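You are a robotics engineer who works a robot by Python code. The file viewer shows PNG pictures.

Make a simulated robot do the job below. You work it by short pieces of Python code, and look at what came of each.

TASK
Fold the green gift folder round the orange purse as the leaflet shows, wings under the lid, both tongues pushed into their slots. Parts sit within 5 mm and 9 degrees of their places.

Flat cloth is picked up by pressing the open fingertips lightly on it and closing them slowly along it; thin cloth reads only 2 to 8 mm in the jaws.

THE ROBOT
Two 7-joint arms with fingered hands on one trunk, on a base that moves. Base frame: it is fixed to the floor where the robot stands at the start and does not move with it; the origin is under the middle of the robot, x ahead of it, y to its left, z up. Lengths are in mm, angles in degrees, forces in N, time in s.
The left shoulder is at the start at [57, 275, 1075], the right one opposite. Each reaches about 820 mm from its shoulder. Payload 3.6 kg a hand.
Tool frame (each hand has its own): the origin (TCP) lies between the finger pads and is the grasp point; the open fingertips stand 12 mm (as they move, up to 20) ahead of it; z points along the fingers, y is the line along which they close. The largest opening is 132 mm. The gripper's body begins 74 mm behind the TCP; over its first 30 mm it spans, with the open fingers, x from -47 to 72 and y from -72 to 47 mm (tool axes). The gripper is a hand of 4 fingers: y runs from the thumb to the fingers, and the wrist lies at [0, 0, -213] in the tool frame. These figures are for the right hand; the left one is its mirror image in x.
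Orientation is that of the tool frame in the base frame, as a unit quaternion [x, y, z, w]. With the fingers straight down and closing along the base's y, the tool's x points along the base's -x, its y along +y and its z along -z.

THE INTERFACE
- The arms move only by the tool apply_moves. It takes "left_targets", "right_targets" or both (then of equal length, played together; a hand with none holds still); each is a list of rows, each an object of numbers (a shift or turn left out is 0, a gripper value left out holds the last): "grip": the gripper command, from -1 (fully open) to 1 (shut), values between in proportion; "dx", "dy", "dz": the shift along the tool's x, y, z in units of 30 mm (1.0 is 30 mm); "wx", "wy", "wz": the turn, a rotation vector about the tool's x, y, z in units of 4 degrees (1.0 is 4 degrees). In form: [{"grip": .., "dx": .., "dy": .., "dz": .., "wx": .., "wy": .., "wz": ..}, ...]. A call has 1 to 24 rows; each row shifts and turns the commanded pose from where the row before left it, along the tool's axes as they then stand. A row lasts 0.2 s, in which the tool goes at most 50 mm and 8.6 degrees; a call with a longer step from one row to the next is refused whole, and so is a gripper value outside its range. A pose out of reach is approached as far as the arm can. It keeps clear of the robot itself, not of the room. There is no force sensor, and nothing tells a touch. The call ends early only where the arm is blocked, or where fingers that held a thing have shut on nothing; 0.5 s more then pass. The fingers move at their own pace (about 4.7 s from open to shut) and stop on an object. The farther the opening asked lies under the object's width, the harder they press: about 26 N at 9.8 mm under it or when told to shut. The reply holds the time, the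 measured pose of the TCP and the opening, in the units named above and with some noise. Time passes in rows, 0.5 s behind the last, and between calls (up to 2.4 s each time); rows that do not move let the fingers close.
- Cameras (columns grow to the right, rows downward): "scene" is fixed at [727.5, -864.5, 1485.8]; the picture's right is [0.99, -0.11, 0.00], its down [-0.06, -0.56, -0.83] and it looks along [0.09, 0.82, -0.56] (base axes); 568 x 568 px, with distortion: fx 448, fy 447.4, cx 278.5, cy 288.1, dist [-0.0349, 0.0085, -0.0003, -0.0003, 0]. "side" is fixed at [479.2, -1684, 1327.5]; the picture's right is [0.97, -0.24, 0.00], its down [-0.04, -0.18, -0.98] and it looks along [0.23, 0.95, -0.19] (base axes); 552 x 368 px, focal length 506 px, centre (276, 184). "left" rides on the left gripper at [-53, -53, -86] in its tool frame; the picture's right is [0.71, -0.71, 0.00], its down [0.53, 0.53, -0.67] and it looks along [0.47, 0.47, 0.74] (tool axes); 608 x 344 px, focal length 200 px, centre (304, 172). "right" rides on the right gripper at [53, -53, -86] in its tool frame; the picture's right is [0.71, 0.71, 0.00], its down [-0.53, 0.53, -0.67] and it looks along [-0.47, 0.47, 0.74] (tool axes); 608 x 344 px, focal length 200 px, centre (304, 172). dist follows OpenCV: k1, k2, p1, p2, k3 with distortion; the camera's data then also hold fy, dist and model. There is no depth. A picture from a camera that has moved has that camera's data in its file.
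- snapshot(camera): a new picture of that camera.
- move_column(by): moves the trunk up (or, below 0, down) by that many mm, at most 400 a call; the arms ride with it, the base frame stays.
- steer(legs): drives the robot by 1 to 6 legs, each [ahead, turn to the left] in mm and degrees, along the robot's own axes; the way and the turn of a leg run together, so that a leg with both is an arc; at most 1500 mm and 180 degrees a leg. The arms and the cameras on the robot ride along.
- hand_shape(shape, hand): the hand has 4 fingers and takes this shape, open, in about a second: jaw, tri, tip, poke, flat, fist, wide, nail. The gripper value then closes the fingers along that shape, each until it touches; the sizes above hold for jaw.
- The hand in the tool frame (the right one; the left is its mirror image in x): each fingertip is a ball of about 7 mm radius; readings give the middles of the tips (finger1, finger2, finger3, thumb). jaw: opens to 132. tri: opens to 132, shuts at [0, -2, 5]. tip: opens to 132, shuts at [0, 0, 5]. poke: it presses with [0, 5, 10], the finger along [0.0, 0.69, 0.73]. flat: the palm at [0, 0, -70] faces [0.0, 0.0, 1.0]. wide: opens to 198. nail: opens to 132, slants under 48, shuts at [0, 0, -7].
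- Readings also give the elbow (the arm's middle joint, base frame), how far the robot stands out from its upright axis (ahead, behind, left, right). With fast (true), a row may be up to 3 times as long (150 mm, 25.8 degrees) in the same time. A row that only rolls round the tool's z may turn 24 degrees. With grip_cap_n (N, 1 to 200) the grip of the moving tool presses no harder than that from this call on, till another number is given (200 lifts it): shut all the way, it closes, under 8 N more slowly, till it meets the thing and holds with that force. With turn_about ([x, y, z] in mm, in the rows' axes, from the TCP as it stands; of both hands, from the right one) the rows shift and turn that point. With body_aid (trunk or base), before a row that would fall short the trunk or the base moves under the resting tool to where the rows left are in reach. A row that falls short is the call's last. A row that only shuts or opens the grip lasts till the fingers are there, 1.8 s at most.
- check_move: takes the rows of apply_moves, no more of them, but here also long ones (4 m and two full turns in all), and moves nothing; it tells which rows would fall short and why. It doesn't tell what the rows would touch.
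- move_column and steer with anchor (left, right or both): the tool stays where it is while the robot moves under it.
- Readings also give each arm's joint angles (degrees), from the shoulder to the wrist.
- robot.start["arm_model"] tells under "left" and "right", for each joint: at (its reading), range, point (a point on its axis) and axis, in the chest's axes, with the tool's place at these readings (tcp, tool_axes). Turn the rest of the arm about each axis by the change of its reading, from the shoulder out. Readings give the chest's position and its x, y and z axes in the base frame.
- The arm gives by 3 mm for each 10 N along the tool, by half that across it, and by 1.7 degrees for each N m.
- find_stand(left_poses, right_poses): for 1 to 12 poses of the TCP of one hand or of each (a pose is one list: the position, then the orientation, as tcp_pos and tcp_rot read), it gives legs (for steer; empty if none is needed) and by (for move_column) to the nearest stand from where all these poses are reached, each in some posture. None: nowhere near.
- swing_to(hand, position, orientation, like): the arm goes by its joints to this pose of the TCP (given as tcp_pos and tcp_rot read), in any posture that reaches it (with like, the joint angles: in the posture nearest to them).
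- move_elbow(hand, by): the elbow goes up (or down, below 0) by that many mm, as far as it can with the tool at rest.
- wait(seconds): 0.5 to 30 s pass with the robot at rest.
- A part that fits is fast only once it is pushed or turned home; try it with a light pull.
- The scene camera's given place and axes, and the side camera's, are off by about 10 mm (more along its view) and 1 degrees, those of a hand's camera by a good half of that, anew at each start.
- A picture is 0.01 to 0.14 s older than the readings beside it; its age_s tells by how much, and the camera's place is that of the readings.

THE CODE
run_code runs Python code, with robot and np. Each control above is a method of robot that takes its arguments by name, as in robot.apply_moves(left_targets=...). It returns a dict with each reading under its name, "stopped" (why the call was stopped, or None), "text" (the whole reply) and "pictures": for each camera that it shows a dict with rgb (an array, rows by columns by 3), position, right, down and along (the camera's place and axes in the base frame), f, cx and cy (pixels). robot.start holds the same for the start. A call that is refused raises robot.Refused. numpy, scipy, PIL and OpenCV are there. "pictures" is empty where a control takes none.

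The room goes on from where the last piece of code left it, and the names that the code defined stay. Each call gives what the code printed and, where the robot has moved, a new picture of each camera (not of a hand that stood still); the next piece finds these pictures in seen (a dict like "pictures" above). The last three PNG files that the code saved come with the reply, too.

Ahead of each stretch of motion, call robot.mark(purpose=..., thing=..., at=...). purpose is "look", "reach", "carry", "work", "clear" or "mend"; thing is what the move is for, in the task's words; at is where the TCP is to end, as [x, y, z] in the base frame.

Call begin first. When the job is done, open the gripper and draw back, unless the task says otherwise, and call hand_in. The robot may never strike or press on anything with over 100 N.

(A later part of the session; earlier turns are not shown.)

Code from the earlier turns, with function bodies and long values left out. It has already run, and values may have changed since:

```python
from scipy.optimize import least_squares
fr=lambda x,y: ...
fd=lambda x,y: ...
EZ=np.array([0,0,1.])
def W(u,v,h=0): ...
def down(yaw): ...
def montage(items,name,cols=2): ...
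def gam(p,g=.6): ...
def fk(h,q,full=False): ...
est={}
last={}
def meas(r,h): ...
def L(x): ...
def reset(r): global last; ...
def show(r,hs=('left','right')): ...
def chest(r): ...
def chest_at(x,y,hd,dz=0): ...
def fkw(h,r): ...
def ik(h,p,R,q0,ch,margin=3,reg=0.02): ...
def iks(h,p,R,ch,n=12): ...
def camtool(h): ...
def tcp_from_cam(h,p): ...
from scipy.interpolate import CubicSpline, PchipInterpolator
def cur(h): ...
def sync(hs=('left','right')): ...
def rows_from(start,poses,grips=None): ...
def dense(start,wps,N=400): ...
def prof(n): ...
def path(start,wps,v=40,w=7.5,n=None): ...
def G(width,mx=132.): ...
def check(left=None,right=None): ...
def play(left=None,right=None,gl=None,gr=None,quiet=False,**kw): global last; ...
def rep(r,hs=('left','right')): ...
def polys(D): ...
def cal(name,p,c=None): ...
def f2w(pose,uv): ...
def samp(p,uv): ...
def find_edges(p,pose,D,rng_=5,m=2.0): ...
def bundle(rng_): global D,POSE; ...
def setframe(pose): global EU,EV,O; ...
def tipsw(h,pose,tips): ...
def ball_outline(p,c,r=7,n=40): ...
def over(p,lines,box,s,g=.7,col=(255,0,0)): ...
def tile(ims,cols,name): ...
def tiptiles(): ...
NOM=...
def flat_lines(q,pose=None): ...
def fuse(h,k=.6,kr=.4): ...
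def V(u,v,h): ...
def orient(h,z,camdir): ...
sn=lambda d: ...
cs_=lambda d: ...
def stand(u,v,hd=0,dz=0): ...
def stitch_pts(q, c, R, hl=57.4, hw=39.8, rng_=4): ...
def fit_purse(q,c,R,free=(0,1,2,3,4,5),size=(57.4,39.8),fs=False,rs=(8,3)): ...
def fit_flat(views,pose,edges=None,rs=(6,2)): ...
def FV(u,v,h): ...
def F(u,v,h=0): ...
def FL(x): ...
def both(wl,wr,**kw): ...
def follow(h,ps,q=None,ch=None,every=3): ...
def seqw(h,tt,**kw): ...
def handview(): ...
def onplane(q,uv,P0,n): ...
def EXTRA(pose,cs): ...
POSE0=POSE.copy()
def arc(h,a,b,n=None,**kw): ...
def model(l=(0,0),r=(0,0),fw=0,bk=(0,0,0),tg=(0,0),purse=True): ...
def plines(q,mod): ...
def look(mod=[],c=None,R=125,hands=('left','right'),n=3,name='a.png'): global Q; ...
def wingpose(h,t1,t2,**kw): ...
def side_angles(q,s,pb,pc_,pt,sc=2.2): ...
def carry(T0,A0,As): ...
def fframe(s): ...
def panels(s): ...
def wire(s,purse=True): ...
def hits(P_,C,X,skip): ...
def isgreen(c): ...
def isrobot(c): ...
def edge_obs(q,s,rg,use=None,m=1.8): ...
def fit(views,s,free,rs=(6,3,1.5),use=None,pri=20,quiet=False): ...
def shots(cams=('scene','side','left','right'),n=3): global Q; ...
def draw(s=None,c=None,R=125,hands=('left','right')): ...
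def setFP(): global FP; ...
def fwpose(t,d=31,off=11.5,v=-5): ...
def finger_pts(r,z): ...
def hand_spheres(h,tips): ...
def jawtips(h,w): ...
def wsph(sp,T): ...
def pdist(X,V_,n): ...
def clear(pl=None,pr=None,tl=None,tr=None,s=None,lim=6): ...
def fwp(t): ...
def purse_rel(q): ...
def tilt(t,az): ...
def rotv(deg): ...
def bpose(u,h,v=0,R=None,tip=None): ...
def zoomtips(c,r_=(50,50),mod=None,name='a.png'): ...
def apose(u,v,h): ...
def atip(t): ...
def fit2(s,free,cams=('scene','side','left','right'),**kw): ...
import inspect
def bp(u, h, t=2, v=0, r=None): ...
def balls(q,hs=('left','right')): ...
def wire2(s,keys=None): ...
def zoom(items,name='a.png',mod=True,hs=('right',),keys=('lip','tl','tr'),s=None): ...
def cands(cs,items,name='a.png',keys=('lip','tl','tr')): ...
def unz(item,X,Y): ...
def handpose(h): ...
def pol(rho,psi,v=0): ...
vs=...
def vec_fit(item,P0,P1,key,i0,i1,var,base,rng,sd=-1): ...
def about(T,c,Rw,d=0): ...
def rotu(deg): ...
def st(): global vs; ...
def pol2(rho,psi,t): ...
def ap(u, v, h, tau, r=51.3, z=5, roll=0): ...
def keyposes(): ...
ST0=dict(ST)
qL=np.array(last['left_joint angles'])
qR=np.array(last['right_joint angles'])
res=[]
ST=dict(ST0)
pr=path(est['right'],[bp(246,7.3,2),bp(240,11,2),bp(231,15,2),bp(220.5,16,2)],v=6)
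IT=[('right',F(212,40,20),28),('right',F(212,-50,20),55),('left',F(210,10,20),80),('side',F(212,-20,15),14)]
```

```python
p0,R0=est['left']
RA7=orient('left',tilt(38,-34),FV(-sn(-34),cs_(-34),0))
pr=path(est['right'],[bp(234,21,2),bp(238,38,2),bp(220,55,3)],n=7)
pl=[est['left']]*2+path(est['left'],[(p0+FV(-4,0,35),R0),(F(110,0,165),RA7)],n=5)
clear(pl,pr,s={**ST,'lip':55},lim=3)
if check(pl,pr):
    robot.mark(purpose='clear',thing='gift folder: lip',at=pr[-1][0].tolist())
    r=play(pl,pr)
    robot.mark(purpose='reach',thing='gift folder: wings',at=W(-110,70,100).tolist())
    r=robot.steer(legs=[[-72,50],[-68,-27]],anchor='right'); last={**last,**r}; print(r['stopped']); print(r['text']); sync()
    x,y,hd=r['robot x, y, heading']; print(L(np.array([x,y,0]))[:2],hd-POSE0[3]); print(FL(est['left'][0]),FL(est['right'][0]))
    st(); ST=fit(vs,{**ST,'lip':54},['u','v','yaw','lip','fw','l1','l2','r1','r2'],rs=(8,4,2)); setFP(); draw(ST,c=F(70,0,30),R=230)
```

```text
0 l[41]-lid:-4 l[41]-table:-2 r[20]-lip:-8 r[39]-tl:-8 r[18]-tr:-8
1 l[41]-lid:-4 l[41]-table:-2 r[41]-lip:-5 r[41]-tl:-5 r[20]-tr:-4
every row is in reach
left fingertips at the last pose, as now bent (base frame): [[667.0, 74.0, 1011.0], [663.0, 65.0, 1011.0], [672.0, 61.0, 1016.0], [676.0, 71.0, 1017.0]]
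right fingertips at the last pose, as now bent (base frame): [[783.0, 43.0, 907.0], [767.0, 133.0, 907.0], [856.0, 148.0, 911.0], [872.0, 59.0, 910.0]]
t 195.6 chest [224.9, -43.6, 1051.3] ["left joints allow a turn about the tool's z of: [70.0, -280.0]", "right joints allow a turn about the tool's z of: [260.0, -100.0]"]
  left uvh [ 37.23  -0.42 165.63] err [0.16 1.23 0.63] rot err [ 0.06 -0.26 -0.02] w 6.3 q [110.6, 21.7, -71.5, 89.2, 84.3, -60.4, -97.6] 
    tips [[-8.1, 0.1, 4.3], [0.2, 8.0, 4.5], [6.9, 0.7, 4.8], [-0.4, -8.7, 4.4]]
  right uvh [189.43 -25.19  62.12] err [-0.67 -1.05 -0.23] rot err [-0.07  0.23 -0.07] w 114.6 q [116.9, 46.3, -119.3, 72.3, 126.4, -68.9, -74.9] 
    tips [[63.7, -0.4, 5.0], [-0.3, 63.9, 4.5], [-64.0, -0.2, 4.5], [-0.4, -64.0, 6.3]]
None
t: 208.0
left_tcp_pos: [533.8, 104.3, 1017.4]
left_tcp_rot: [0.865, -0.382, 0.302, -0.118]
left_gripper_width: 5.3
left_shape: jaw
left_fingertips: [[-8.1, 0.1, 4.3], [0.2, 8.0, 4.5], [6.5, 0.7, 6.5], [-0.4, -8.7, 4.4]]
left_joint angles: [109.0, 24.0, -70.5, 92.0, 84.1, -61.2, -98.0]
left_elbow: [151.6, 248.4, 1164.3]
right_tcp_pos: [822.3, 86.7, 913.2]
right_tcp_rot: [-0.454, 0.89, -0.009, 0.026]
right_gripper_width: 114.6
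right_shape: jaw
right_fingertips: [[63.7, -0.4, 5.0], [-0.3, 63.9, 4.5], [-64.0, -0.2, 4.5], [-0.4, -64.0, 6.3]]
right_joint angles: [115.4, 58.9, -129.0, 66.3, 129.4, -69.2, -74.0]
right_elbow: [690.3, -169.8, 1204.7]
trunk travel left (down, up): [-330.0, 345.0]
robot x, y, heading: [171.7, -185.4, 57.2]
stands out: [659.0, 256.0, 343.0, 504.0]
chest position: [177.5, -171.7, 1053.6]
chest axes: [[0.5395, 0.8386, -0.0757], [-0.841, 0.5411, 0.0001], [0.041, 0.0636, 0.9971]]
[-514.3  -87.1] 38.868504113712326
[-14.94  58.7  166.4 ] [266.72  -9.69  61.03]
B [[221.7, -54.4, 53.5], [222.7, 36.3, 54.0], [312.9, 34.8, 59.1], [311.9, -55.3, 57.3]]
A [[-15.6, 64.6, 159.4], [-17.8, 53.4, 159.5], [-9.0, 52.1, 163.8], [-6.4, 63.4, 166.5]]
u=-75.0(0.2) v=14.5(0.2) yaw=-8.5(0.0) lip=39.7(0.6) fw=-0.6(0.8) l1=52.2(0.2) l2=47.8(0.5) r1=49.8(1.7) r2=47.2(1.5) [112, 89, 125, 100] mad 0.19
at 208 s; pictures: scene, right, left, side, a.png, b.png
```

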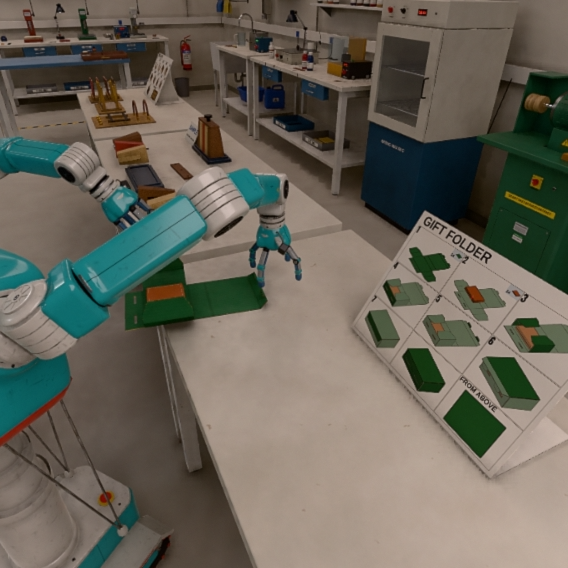

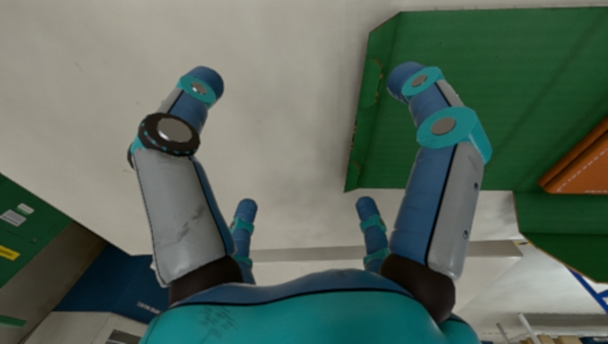

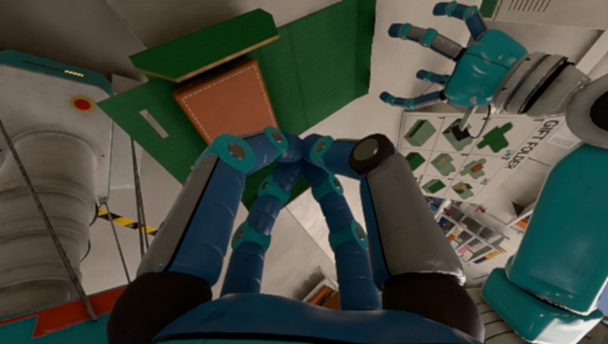

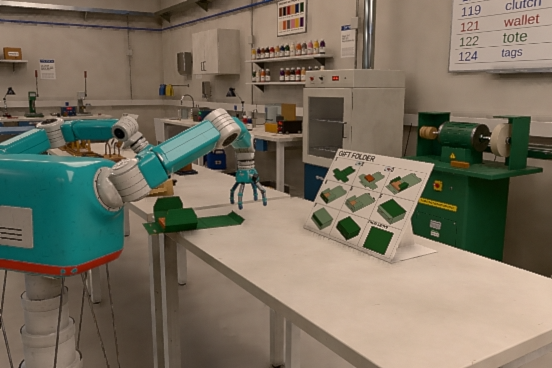

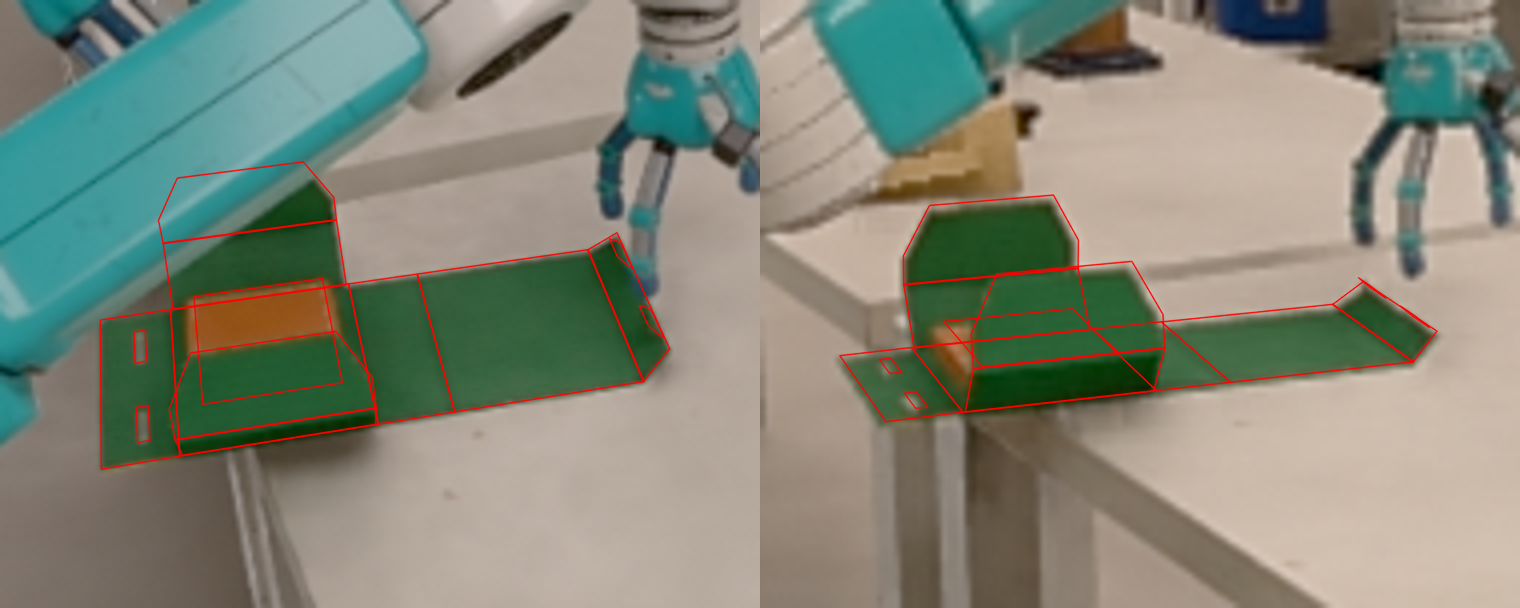

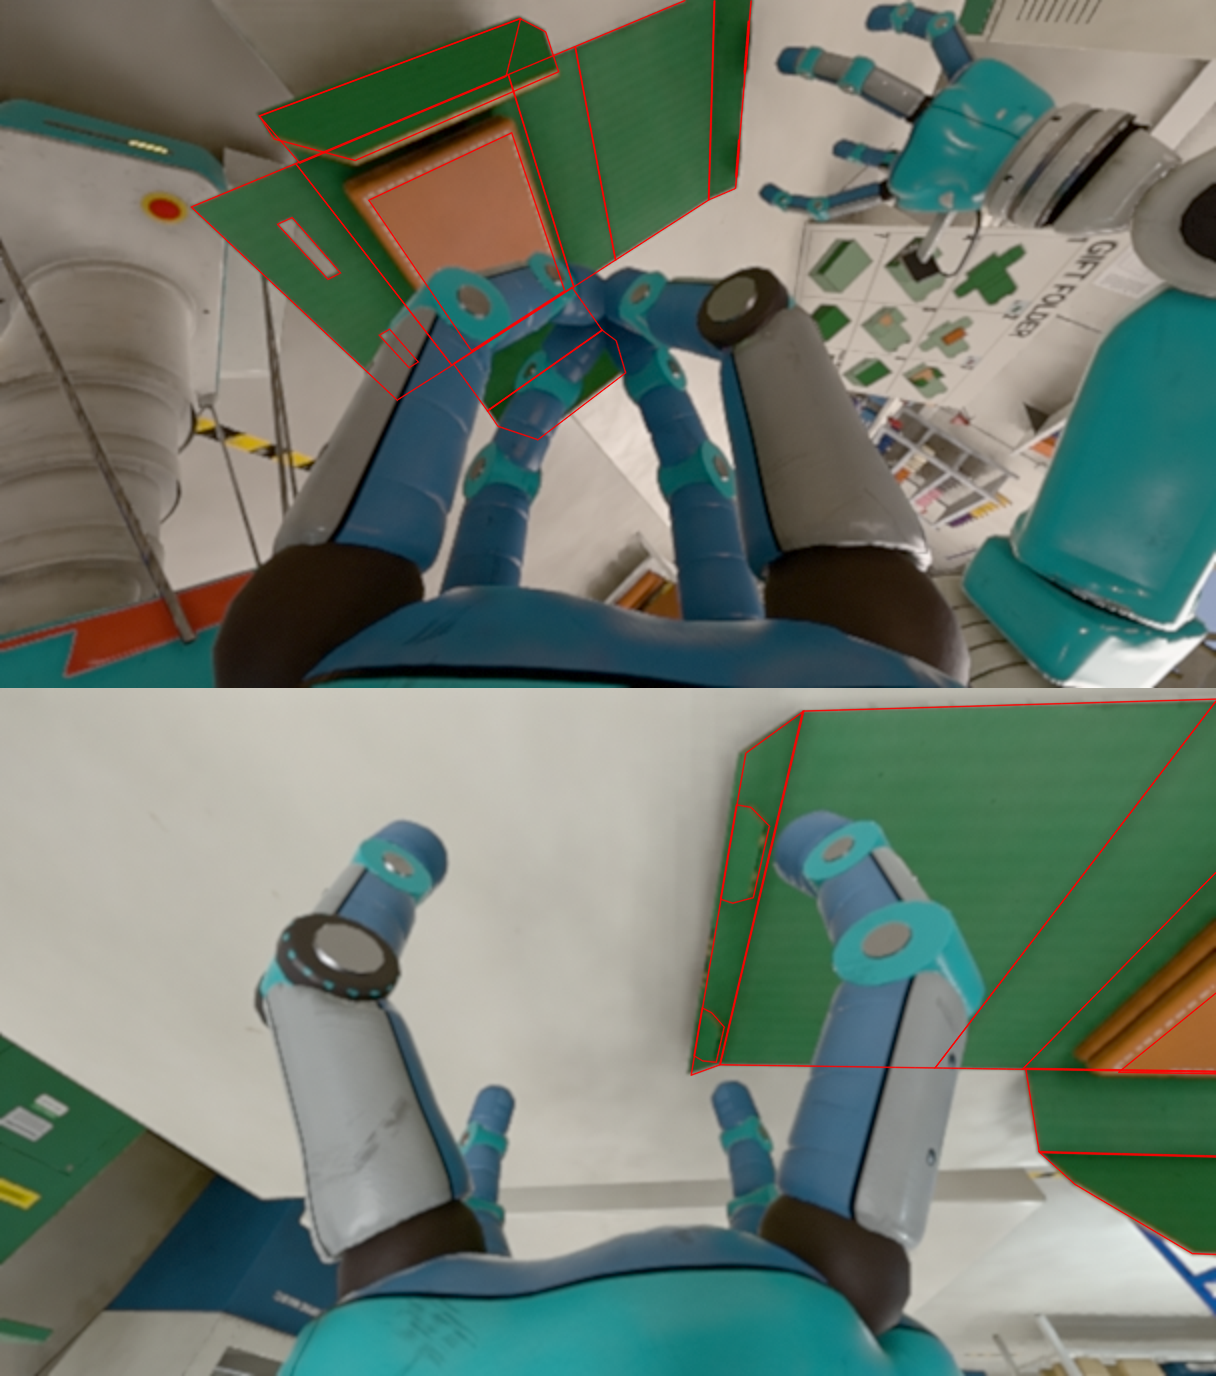

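```python
purse_rel(Q['left'])
ST0=dict(ST); TGT=dict(u=-36,v=16,yaw=-20)
ST.update(TGT); setFP(); A,B=keyposes(); ST=dict(ST0); setFP()
def via(h,ps,n=3):
    out=[]; s_=est[h]
    for x in ps: out+=path(s_,[x],n=n); s_=x
    return out
for h,ps in(('left',A),('right',B)):
    print(robot.check_move(**{h+'_targets':rows_from(est[h],via(h,ps))})['text'].split('\n')[0]); follow(h,ps,every=1)
```

```text
purse on base [-1.14  1.29 19.3 ] 0.2 109 0.24
every row is in reach
left 0 [-87.  65.  23.] [ 87.  22. -75. 100.  60. -47. -85.] 0.0 elbow [-407.  363.  185.] wrist [-219.  143.  171.]
left 1 [-111.   -2.    9.] [ 87.  13. -77. 104.  46. -58. -73.] 0.0 elbow [-379.  320.  173.] wrist [-248.   62.  159.]
left 2 [-102.   40.   37.] [ 95.  13. -72.  94.  69. -68. -91.] 0.0 elbow [-370.  312.  217.] wrist [-202.   76.  221.]
left 3 [-177.   88.   15.] [ 85.  28. -73. 118.  57. -68. -82.] 0.0 elbow [-427.  386.  188.] wrist [-291.  130.  189.]
left 4 [-150.  105.  -53.] [ 70.  29. -78. 115.  32. -54. -82.] 0.0 elbow [-466.  396.  107.] wrist [-299.  160.   90.]
left 5 [-114.   99.  -20.] [ 76.  26. -75. 109.  40. -54. -85.] 0.0 elbow [-439.  383.  133.] wrist [-263.  153.  123.]
left 6 [-148.   57.   15.] [ 79.  23. -73. 118.  38. -64. -78.] 0.0 elbow [-423.  371.  143.] wrist [-296.  111.  157.]
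left 7 [-126.   49.   -4.] [ 78.  19. -75. 112.  37. -61. -79.] 0.0 elbow [-414.  357.  133.] wrist [-275.  103.  138.]
every row is in reach
right 0 [240. -85.  14.] [ 105.   58. -129.   52.  133.  -69.  -77.] 0.0 elbow [   1. -236.  304.] wrist [233. -82. 226.]
right 1 [191. -67.  95.] [ 118.   63. -130.   65.  132.  -75.  -68.] 0.0 elbow [ -19. -258.  363.] wrist [191. -67. 308.]
right 2 [ 97. -32. 140.] [ 132.   66. -131.   86.  131.  -74.  -51.] 0.0 elbow [ -48. -276.  412.] wrist [ 97. -32. 353.]
right 3 [ 12.  -2. 101.] [ 130.   65. -128.   98.  137.  -67.  -44.] 0.0 elbow [ -45. -271.  407.] wrist [ 47. -14. 311.]
right 4 [-17.   9.  63.] [ 119.   66. -123.   96.  147.  -64.  -52.] 0.0 elbow [ -22. -272.  369.] wrist [ 68. -22. 256.]
right 5 [-21.  11.  44.] [ 124.   63. -128.  102.  138.  -57.  -43.] 0.0 elbow [ -32. -256.  386.] wrist [ 31.  -8. 249.]
at 208 s; pictures: scene, side
```

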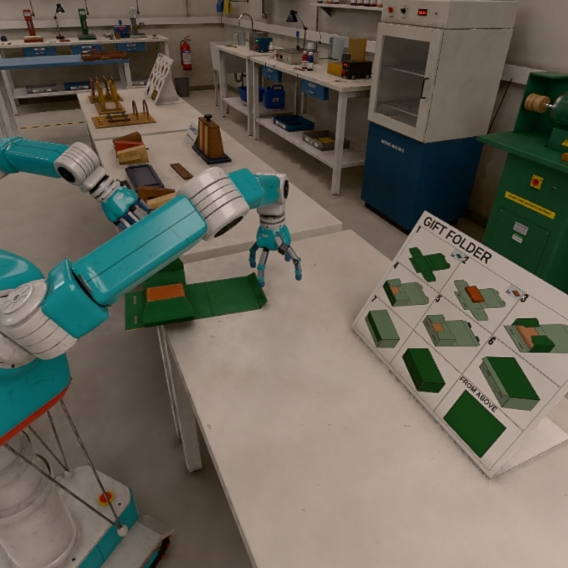

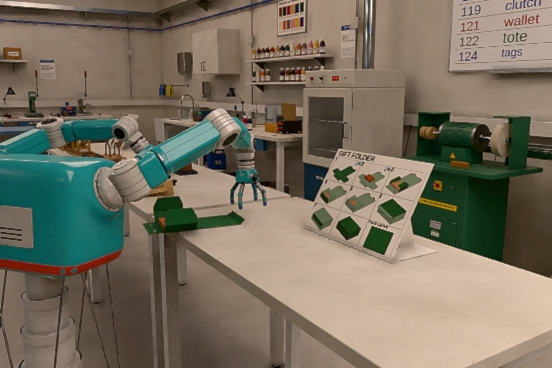

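```python
rB=51.0
pr=path(est['right'],[bp(202,42,4),bp(198,16,4),bp(198,4,4)],v=14)
robot.mark(purpose='reach',thing='gift folder: lid',at=pr[-1][0].tolist())
r=play(None,pr,gr=-1)
TGT=dict(u=-40,v=16,yaw=-17); pr=[]
for k in prof(6):
    ST.update({a:ST0[a]+k*(TGT[a]-ST0[a]) for a in TGT}); setFP(); pr.append(bp(198,4,4))
robot.mark(purpose='carry',thing='gift folder',at=pr[-1][0].tolist())
r=play(None,pr)
robot.mark(purpose='reach',thing='gift folder: wings',at=ap(-25,41,88,45,75,-19,11)[0].tolist())
r=robot.hand_shape(shape='wide',hand='left'); last={**last,**r}; print(r['left_fingertips'],r['left_gripper_width'])
st(); ST=fit(vs,ST,['u','v','yaw','lip','fw','l1','l2','r1','r2'],rs=(10,5,2)); setFP(); draw(ST,c=F(70,0,30),R=230); purse_rel(Q['left'])
```

```text
t 209.8 chest [177.2, -173.7, 1053.7] ["right joints allow a turn about the tool's z of: [240.0, -110.0]"]
  right uvh [169.31 -21.71  14.41] err [-1.53  0.59  1.86] rot err [ 0.13  0.39 -0.03] w 131.5 q [108.7, 59.6, -121.4, 72.4, 120.6, -65.4, -66.1] 
    tips [[72.7, 0.7, 4.9], [0.0, 72.9, 4.6], [-73.6, 0.2, 5.1], [0.3, -73.0, 5.7]]
t 211.3 chest [177.6, -172.7, 1052.2] ["right joints allow a turn about the tool's z of: [240.0, -110.0]"]
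  right uvh [196.92 -55.33  14.  ] err [-0.74  1.33  1.45] rot err [ 0.19  0.18 -0.02] w 131.4 q [108.5, 62.1, -124.0, 69.1, 122.5, -65.8, -64.3] 
    tips [[72.1, 0.4, 5.5], [0.0, 72.9, 4.6], [-73.6, 0.2, 5.1], [0.3, -73.0, 5.7]]
[[-97.7, -0.5, -10.7], [-0.2, 98.0, -11.0], [99.0, -0.6, -13.5], [0.3, -102.7, -17.0]] 195.6
B [[196.2, -50.5, 6.1], [196.5, 52.6, 6.3], [299.7, 53.2, 12.6], [299.2, -50.9, 11.8]]
A [[-109.5, 118.3, 132.8], [-120.2, -19.9, 132.5], [-11.9, -28.2, 220.6], [-1.9, 113.4, 224.9]]
u=-50.9(0.3) v=9.2(0.2) yaw=-12.8(0.0) lip=40.7(0.5) fw=-1.2(0.9) l1=52.1(0.2) l2=48.0(0.5) r1=47.7(0.9) r2=49.1(1.0) [92, 81, 177, 97] mad 0.2
purse on base [-1.5   1.23 19.3 ] 0.2 165 0.25
at 212 s; pictures: scene, right, left, side, a.png, b.png
```

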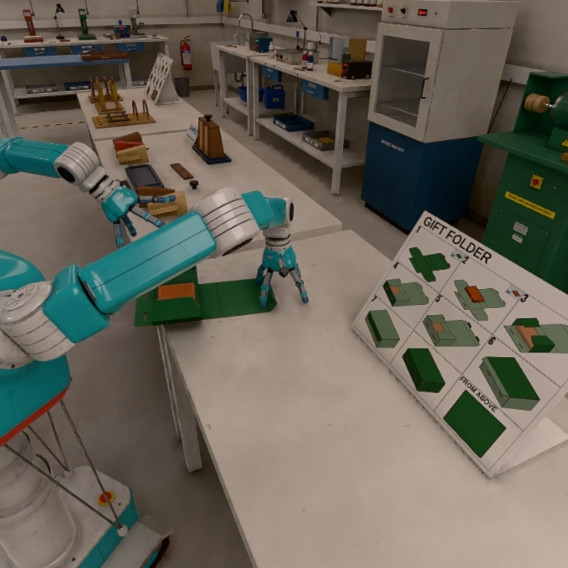

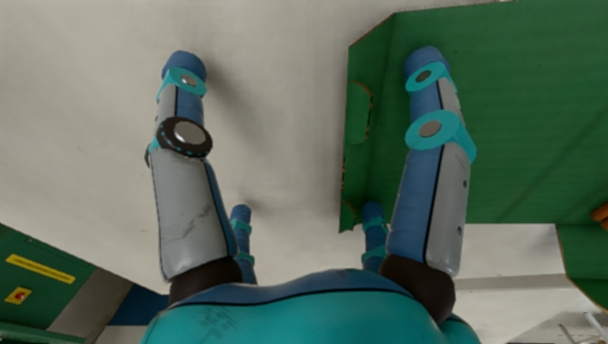

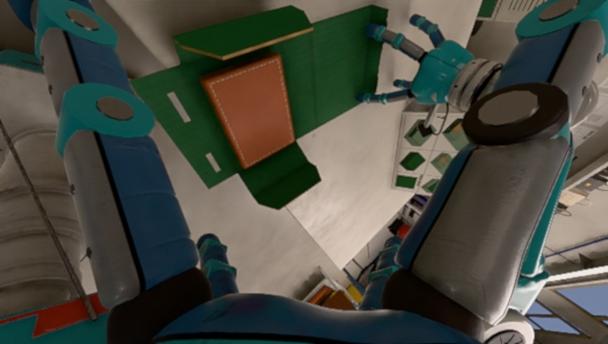

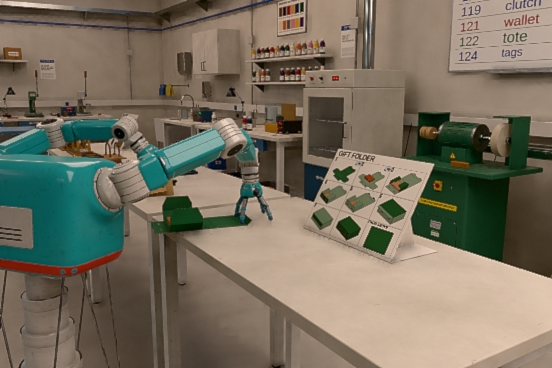

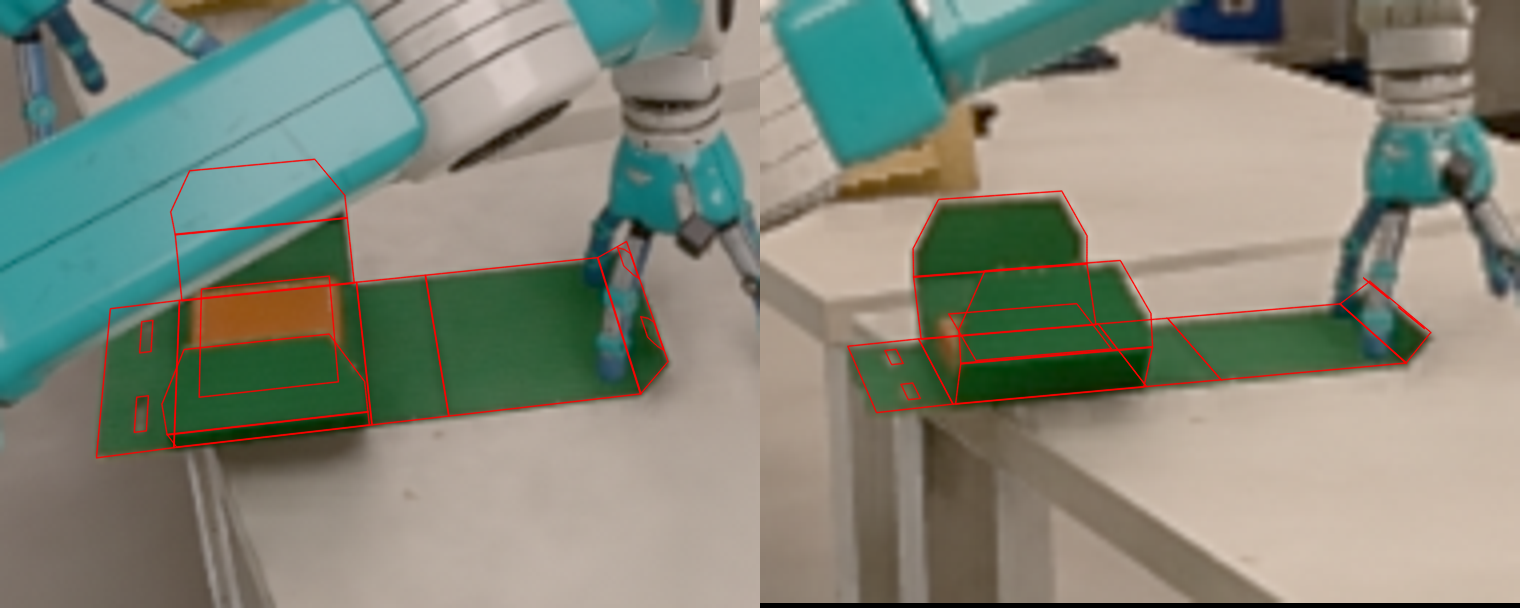

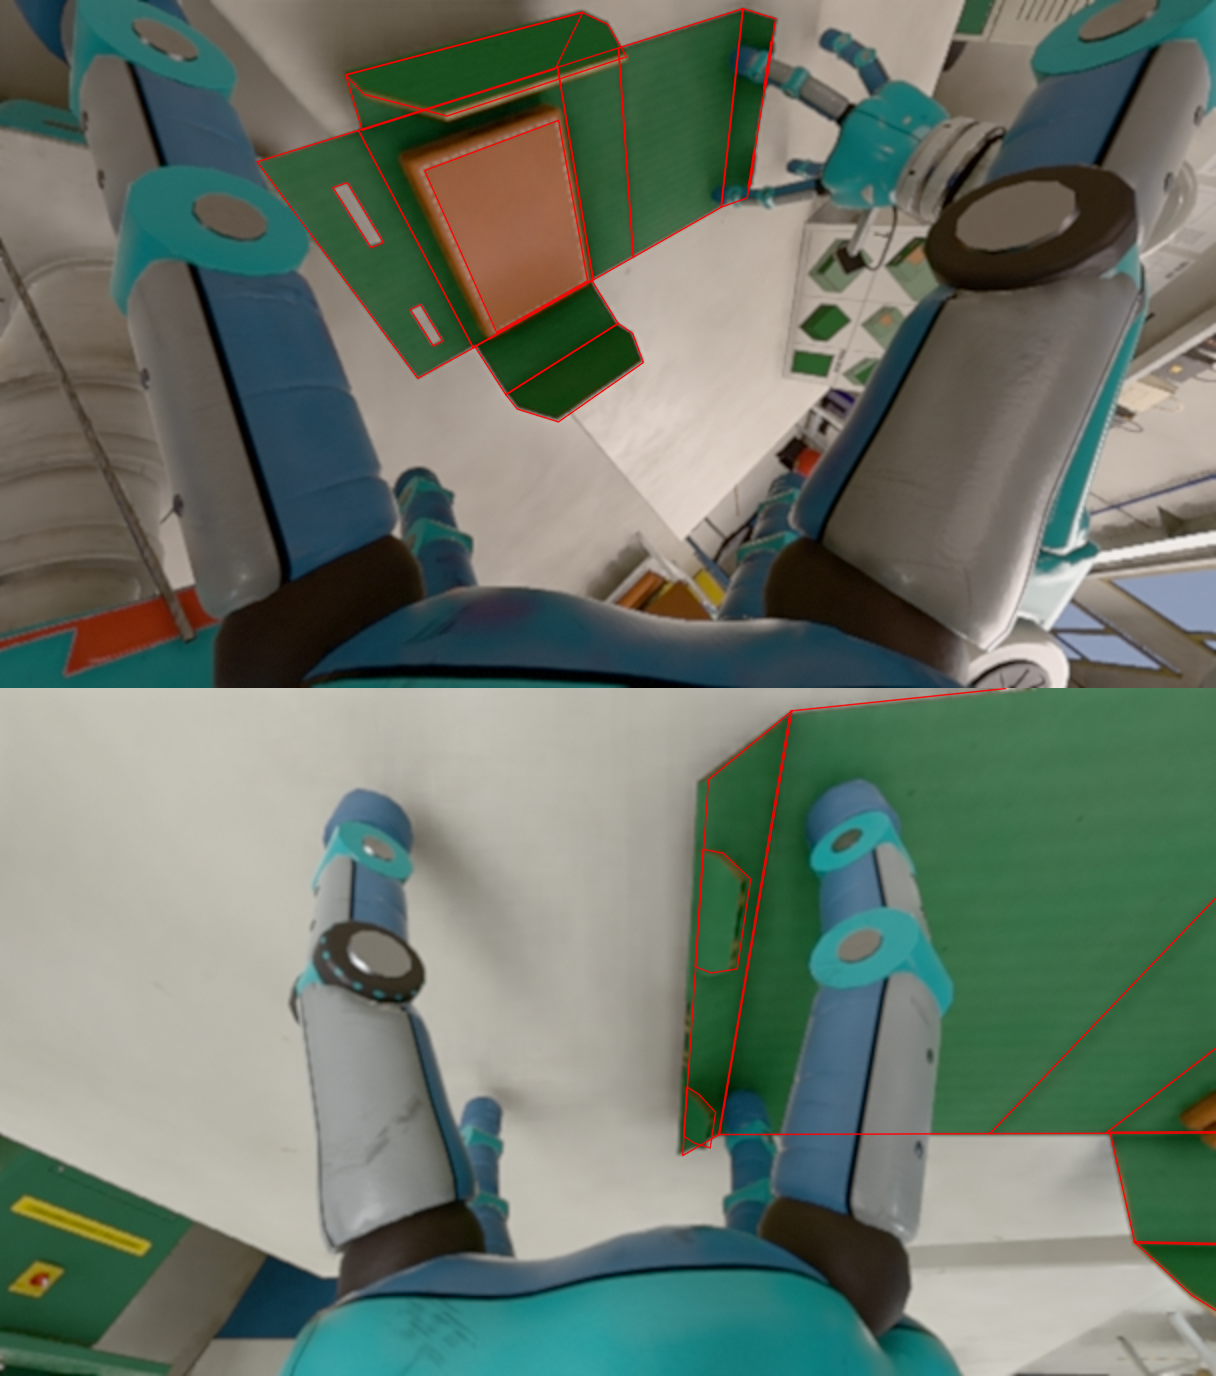

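```python
from scipy.optimize import minimize
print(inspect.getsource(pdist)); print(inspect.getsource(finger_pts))
r=robot.snapshot(camera='left'); print(r['left_fingertips'],r['left_gripper_width']); last={**last,**r}
def wz(r): return min(5,-72+np.sqrt(88.4**2-(r-35)**2))
def widetips(h,w): r=w/2+7; return np.c_[NOM[h][:,:2]*r/72.3,np.full(4,wz(r))]
def apw(u,v,h,tau,w,roll=0):
    # v,h of the LEFT upper finger
    r=w/2+7; s=r/2**.5; return ap(u,v-s*cs_(roll),h+s*sn(roll),tau,s,wz(r),roll)
KS=dict(l1=.72,l2=.72,r1=.72,r2=.72,fw=1,bk=1,lid=1,lip=1)
def settle(s,rest,X,free):
    keys=set(free)|({'lid','lip','tl','tr'} if 'bk' in free else set())
    def res(x):
        s2={**s,**dict(zip(free,x))}; P_=panels(s2); out=[np.sqrt([KS[k] for k in free])*(x-[rest[k] for k in free])]
        for k in sorted(keys): out.append(30*np.clip(X[:,3]+.5-pdist(X[:,:3],P_[k][0],P_[k][1]),0,None))
        return np.concatenate(out)
    r=least_squares(res,[s[k] for k in free],x_scale=1,max_nfev=25); s={**s,**dict(zip(free,r.x))}
    for k in free: rest[k]=max(rest[k],.55*s[k]-4)
    return s,np.abs(r.fun[len(free):]).max()/30
def keyinterp(K,ns):
    K=np.array(K,float); t=np.r_[0,np.cumsum(ns)]; return PchipInterpolator(t,K),t[-1]
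KG=[(-25,122,105,42,198,13),(-24,120,73,42,198,13),(-24,80,72,42,198,13),(-24,52,67,42,198,13),(-24,35,63,42,198,11.5),(-24,35,64,42,198,3),(-25,66,68,40,180,0),(-28,55,61,33,142,0),(-30,43,54,27,108,0)]
fG,NG=keyinterp(KG,[2,3,2,2,2,4,6,6])
s=dict(ST); rest=dict(ST)
for t in np.arange(0,NG+.01,.25):
    k=fG(t); X=wsph(hand_spheres('left',widetips('left',k[4])),apw(*k)); s,pen=settle(s,rest,X,['l1','l2','r1','r2','fw'])
    if t%1==0: print(t,k.round(0),[round(s[a]) for a in('l1','l2','r1','r2','fw')],round(pen,2),'low',FL(X[[20,41],:3]).round(0).tolist())
```

```text
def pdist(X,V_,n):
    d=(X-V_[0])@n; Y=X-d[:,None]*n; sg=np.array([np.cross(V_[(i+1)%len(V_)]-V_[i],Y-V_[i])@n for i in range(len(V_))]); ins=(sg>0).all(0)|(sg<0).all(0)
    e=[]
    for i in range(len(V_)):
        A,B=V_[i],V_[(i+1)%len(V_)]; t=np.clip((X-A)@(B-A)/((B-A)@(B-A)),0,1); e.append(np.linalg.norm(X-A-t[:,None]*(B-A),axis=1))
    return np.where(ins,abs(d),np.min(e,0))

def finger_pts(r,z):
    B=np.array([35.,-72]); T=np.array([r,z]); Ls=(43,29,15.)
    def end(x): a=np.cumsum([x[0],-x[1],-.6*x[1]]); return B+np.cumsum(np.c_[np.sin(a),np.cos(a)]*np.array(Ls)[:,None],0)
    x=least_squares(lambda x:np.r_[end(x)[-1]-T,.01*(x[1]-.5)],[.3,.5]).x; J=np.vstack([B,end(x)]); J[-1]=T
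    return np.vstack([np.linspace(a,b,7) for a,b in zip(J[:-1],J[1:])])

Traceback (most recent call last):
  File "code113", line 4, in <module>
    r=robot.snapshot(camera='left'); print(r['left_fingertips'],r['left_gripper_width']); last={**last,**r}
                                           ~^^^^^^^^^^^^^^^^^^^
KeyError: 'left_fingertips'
at 212 s; pictures: none, as the robot has not moved
```

```python
def wz(r): return min(5,-72+np.sqrt(88.4**2-(r-35)**2))
def widetips(h,w): r=w/2+7; return np.c_[NOM[h][:,:2]*r/72.3,np.full(4,wz(r))]
def apw(u,v,h,tau,w,roll=0):
    # v,h of the LEFT upper finger
    r=w/2+7; s=r/2**.5; return ap(u,v-s*cs_(roll),h+s*sn(roll),tau,s,wz(r),roll)
KS=dict(l1=.72,l2=.72,r1=.72,r2=.72,fw=1,bk=1,lid=1,lip=1)
def settle(s,rest,X,free):
    keys=set(free)|({'lid','lip','tl','tr'} if 'bk' in free else set())
    def res(x):
        s2={**s,**dict(zip(free,x))}; P_=panels(s2); out=[np.sqrt([KS[k] for k in free])*(x-[rest[k] for k in free])]
        for k in sorted(keys): out.append(30*np.clip(X[:,3]+.5-pdist(X[:,:3],P_[k][0],P_[k][1]),0,None))
        return np.concatenate(out)
    x0=np.array([s[k] for k in free]); r=least_squares(lambda d:res(x0+d),np.zeros(len(free)),bounds=(-8,8),max_nfev=25); s={**s,**dict(zip(free,x0+r.x))}
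    for k in free: rest[k]=max(rest[k],.55*s[k]-4)
    return s,np.abs(r.fun[len(free):]).max()/30
def keyinterp(K,ns):
    K=np.array(K,float); t=np.r_[0,np.cumsum(ns)]; return PchipInterpolator(t,K),t[-1]
KG=[(-25,122,105,42,198,13),(-24,120,73,42,198,13),(-24,80,72,42,198,13),(-24,52,67,42,198,13),(-24,35,63,42,198,11.5),(-24,35,64,42,198,3),(-25,66,68,40,180,0),(-28,55,61,33,142,0),(-30,43,54,27,108,0)]
fG,NG=keyinterp(KG,[2,3,2,2,2,4,6,6])
s=dict(ST); rest=dict(ST)
for t in np.arange(0,NG+.01,.125):
    k=fG(t); X=wsph(hand_spheres('left',widetips('left',k[4])),apw(*k)); s,pen=settle(s,rest,X,['l1','l2','r1','r2','fw'])
    if t%1==0: print(t,k.round(0),[round(s[a]) for a in('l1','l2','r1','r2','fw')],round(pen,2),'Rf',FL(X[62,:3]).round(0),'low',FL(X[[20,41],:3]).round(0).tolist())
```

```text
0.0 [-25. 122. 105.  42. 198.  13.] [52, 48, 48, 49, -1] 0.0 Rf [-25. -24. 139.] low [[-136.0, 99.0, 7.0], [-136.0, -47.0, 41.0]]
1.0 [-24. 121.  84.  42. 198.  13.] [52, 48, 48, 49, -1] 0.0 Rf [-24. -25. 117.] low [[-136.0, 99.0, -14.0], [-136.0, -47.0, 20.0]]
2.0 [-24. 120.  73.  42. 198.  13.] [52, 48, 48, 49, -1] 0.0 Rf [-24. -26. 107.] low [[-135.0, 97.0, -25.0], [-135.0, -49.0, 9.0]]
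3.0 [-24. 112.  73.  42. 198.  13.] [54, 49, 48, 49, -1] 0.0 Rf [-24. -34. 106.] low [[-135.0, 89.0, -25.0], [-135.0, -57.0, 9.0]]
4.0 [-24.  96.  72.  42. 198.  13.] [63, 55, 48, 49, -1] 0.01 Rf [-24. -50. 106.] low [[-135.0, 73.0, -25.0], [-135.0, -73.0, 8.0]]
5.0 [-24.  80.  72.  42. 198.  13.] [70, 62, 48, 49, -1] 0.02 Rf [-24. -66. 106.] low [[-135.0, 57.0, -26.0], [-135.0, -89.0, 8.0]]
6.0 [-24.  65.  70.  42. 198.  13.] [77, 66, 48, 49, -1] 0.02 Rf [-24. -81. 104.] low [[-135.0, 43.0, -28.0], [-135.0, -103.0, 6.0]]
7.0 [-24.  52.  67.  42. 198.  13.] [81, 72, 48, 49, -1] 0.01 Rf [-24. -94. 101.] low [[-135.0, 29.0, -31.0], [-135.0, -117.0, 3.0]]
8.0 [-24.  41.  64.  42. 198.  13.] [85, 75, 48, 49, -1] 0.02 Rf [ -24. -105.   97.] low [[-135.0, 19.0, -33.0], [-135.0, -127.0, -1.0]]
9.0 [-24.  35.  63.  42. 198.  12.] [87, 77, 48, 49, -1] 0.03 Rf [ -24. -112.   93.] low [[-135.0, 15.0, -35.0], [-135.0, -132.0, -5.0]]
10.0 [-24.  35.  63.  42. 198.   7.] [86, 77, 50, 51, -1] 0.02 Rf [ -24. -114.   82.] low [[-135.0, 22.0, -36.0], [-135.0, -126.0, -17.0]]
11.0 [-24.  35.  64.  42. 198.   3.] [85, 78, 53, 53, -1] 0.03 Rf [ -24. -115.   72.] low [[-135.0, 30.0, -36.0], [-135.0, -120.0, -28.0]]
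12.0 [-24.  40.  65.  42. 196.   2.] [84, 77, 57, 56, -1] 0.02 Rf [ -24. -109.   70.] low [[-135.0, 37.0, -34.0], [-135.0, -112.0, -30.0]]
13.0 [-24.  50.  66.  41. 192.   1.] [82, 74, 64, 62, -1] 0.02 Rf [-24. -95.  68.] low [[-133.0, 49.0, -30.0], [-133.0, -96.0, -28.0]]
14.0 [-25.  61.  67.  41. 186.   0.] [80, 69, 70, 66, -1] 0.02 Rf [-25. -80.  68.] low [[-132.0, 61.0, -25.0], [-132.0, -80.0, -24.0]]
15.0 [-25.  66.  68.  40. 180.   0.] [77, 66, 73, 67, -1] 0.02 Rf [-25. -71.  68.] low [[-130.0, 66.0, -20.0], [-130.0, -71.0, -20.0]]
16.0 [-25.  65.  68.  39. 174.   0.] [77, 66, 73, 69, -1] 0.02 Rf [-25. -68.  68.] low [[-129.0, 65.0, -16.0], [-129.0, -68.0, -16.0]]
17.0 [-26.  64.  67.  38. 168.   0.] [77, 66, 75, 69, -1] 0.01 Rf [-26. -65.  67.] low [[-127.0, 64.0, -13.0], [-127.0, -65.0, -13.0]]
18.0 [-26.  62.  65.  37. 162.   0.] [80, 66, 77, 69, -1] 0.03 Rf [-26. -62.  65.] low [[-126.0, 62.0, -9.0], [-126.0, -62.0, -9.0]]
19.0 [-27.  60.  64.  35. 155.   0.] [82, 67, 79, 71, -1] 0.03 Rf [-27. -60.  64.] low [[-124.0, 60.0, -5.0], [-124.0, -60.0, -5.0]]
20.0 [-28.  57.  62.  34. 148.   0.] [84, 69, 81, 73, -1] 0.03 Rf [-28. -58.  62.] low [[-122.0, 57.0, -2.0], [-122.0, -58.0, -2.0]]
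21.0 [-28.  55.  61.  33. 142.   0.] [86, 71, 83, 75, -1] 0.04 Rf [-28. -55.  61.] low [[-121.0, 55.0, 1.0], [-121.0, -55.0, 1.0]]
22.0 [-28.  53.  60.  32. 136.   0.] [87, 72, 84, 77, -1] 0.04 Rf [-28. -53.  60.] low [[-118.0, 53.0, 4.0], [-118.0, -53.0, 4.0]]
23.0 [-29.  51.  59.  31. 130.   0.] [88, 74, 85, 78, -1] 0.04 Rf [-29. -51.  59.] low [[-116.0, 51.0, 6.0], [-116.0, -51.0, 6.0]]
24.0 [-29.  49.  58.  30. 125.   0.] [89, 75, 86, 80, -1] 0.04 Rf [-29. -49.  58.] low [[-114.0, 49.0, 9.0], [-114.0, -49.0, 9.0]]
25.0 [-29.  47.  56.  29. 119.   0.] [90, 77, 86, 82, -1] 0.04 Rf [-29. -47.  56.] low [[-112.0, 47.0, 11.0], [-112.0, -47.0, 11.0]]
26.0 [-30.  45.  55.  28. 113.   0.] [91, 79, 87, 84, -1] 0.05 Rf [-30. -45.  55.] low [[-109.0, 45.0, 13.0], [-109.0, -45.0, 13.0]]
27.0 [-30.  43.  54.  27. 108.   0.] [92, 81, 88, 85, -1] 0.05 Rf [-30. -43.  54.] low [[-107.0, 43.0, 15.0], [-107.0, -43.0, 15.0]]
at 212 s; pictures: none, as the robot has not moved
```

```python
KG=[(-27,122,105,42,198,13),(-26,120,73,42,198,13),(-26,80,72,42,198,13),(-27,52,67,42,198,13),(-28,33,63,42,198,11.5),(-28,33,63,42,198,3),(-27,66,68,40,180,0),(-28,55,61,33,142,0),(-30,43,54,27,108,0)]
fG,NG=keyinterp(KG,[2,3,2,2,2,4,6,6])
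pl0=path(est['left'],[apw(-25,122,150,42,198,11),apw(*KG[0])],n=5)
pl1=[apw(*fG(t)) for t in range(1,13)]
clear(pl0,None,tl=widetips('left',198),lim=8)
if check(pl0+pl1+[apw(*fG(t)) for t in(15,21,27)]):
    pr=[(est['right'][0]-3*EZ,est['right'][1])]*len(pl0)
    r=play(pl0,pr,quiet=True)
    robot.mark(purpose='work',thing='gift folder: wings',at=apw(*KG[-1])[0].tolist())
    r=play(pl1)
    st(); s1=fit(vs,{**ST,'l1':84,'l2':77,'r1':55,'r2':54},['u','v','yaw','l1','l2','r1','r2'],rs=(8,4,2)); draw(s1,c=F(0,0,30),R=170)
```

```text
0 r[20]-lid:-4 r[41]-lip:-2 r[33]-tl:4 r[20]-table:-2
1 r[20]-lid:-4 r[41]-lip:-2 r[33]-tl:4 r[20]-table:-2
2 r[20]-lid:-4 r[41]-lip:-2 r[33]-tl:4 r[20]-table:-2
3 r[20]-lid:-4 r[41]-lip:-2 r[33]-tl:4 r[20]-table:-2
4 r[20]-lid:-4 r[41]-lip:-2 r[33]-tl:4 r[20]-table:-2
every row is in reach
left fingertips at the last pose, as now bent (base frame): [[437.0, 106.0, 868.0], [451.0, -32.0, 868.0], [574.0, -21.0, 932.0], [560.0, 122.0, 938.0]]
t 216.9 chest [177.2, -173.0, 1052.2] ["left joints allow a turn about the tool's z of: [70.0, -140.0]"]
  left uvh [-129.84  -12.37    2.44] err [-1.15 -0.26 -0.6 ] rot err [-0.14 -0.22 -0.13] w 196.3 q [96.2, 9.4, -82.9, 106.1, 45.4, -64.3, -57.3] 
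    tips [[-104.0, -0.5, -18.0], [-0.1, 102.2, -15.8], [104.1, 0.2, -18.4], [0.5, -105.2, -18.9]]
B [[200.4, -55.9, 5.8], [208.1, 46.9, 6.3], [311.2, 39.9, 12.3], [303.1, -63.8, 11.1]]
A [[-138.4, 34.3, -35.6], [-136.7, -111.7, -31.9], [-30.2, -110.3, 67.7], [-29.2, 37.4, 64.1]]
u=-53.0(0.3) v=9.7(0.4) yaw=-12.9(0.1) l1=90.0(0.5) l2=76.3(25.0) r1=52.4(0.6) r2=57.7(1.3) [94, 76, 83, 66] mad 0.22
at 217 s; pictures: scene, left, side, a.png, b.png
```

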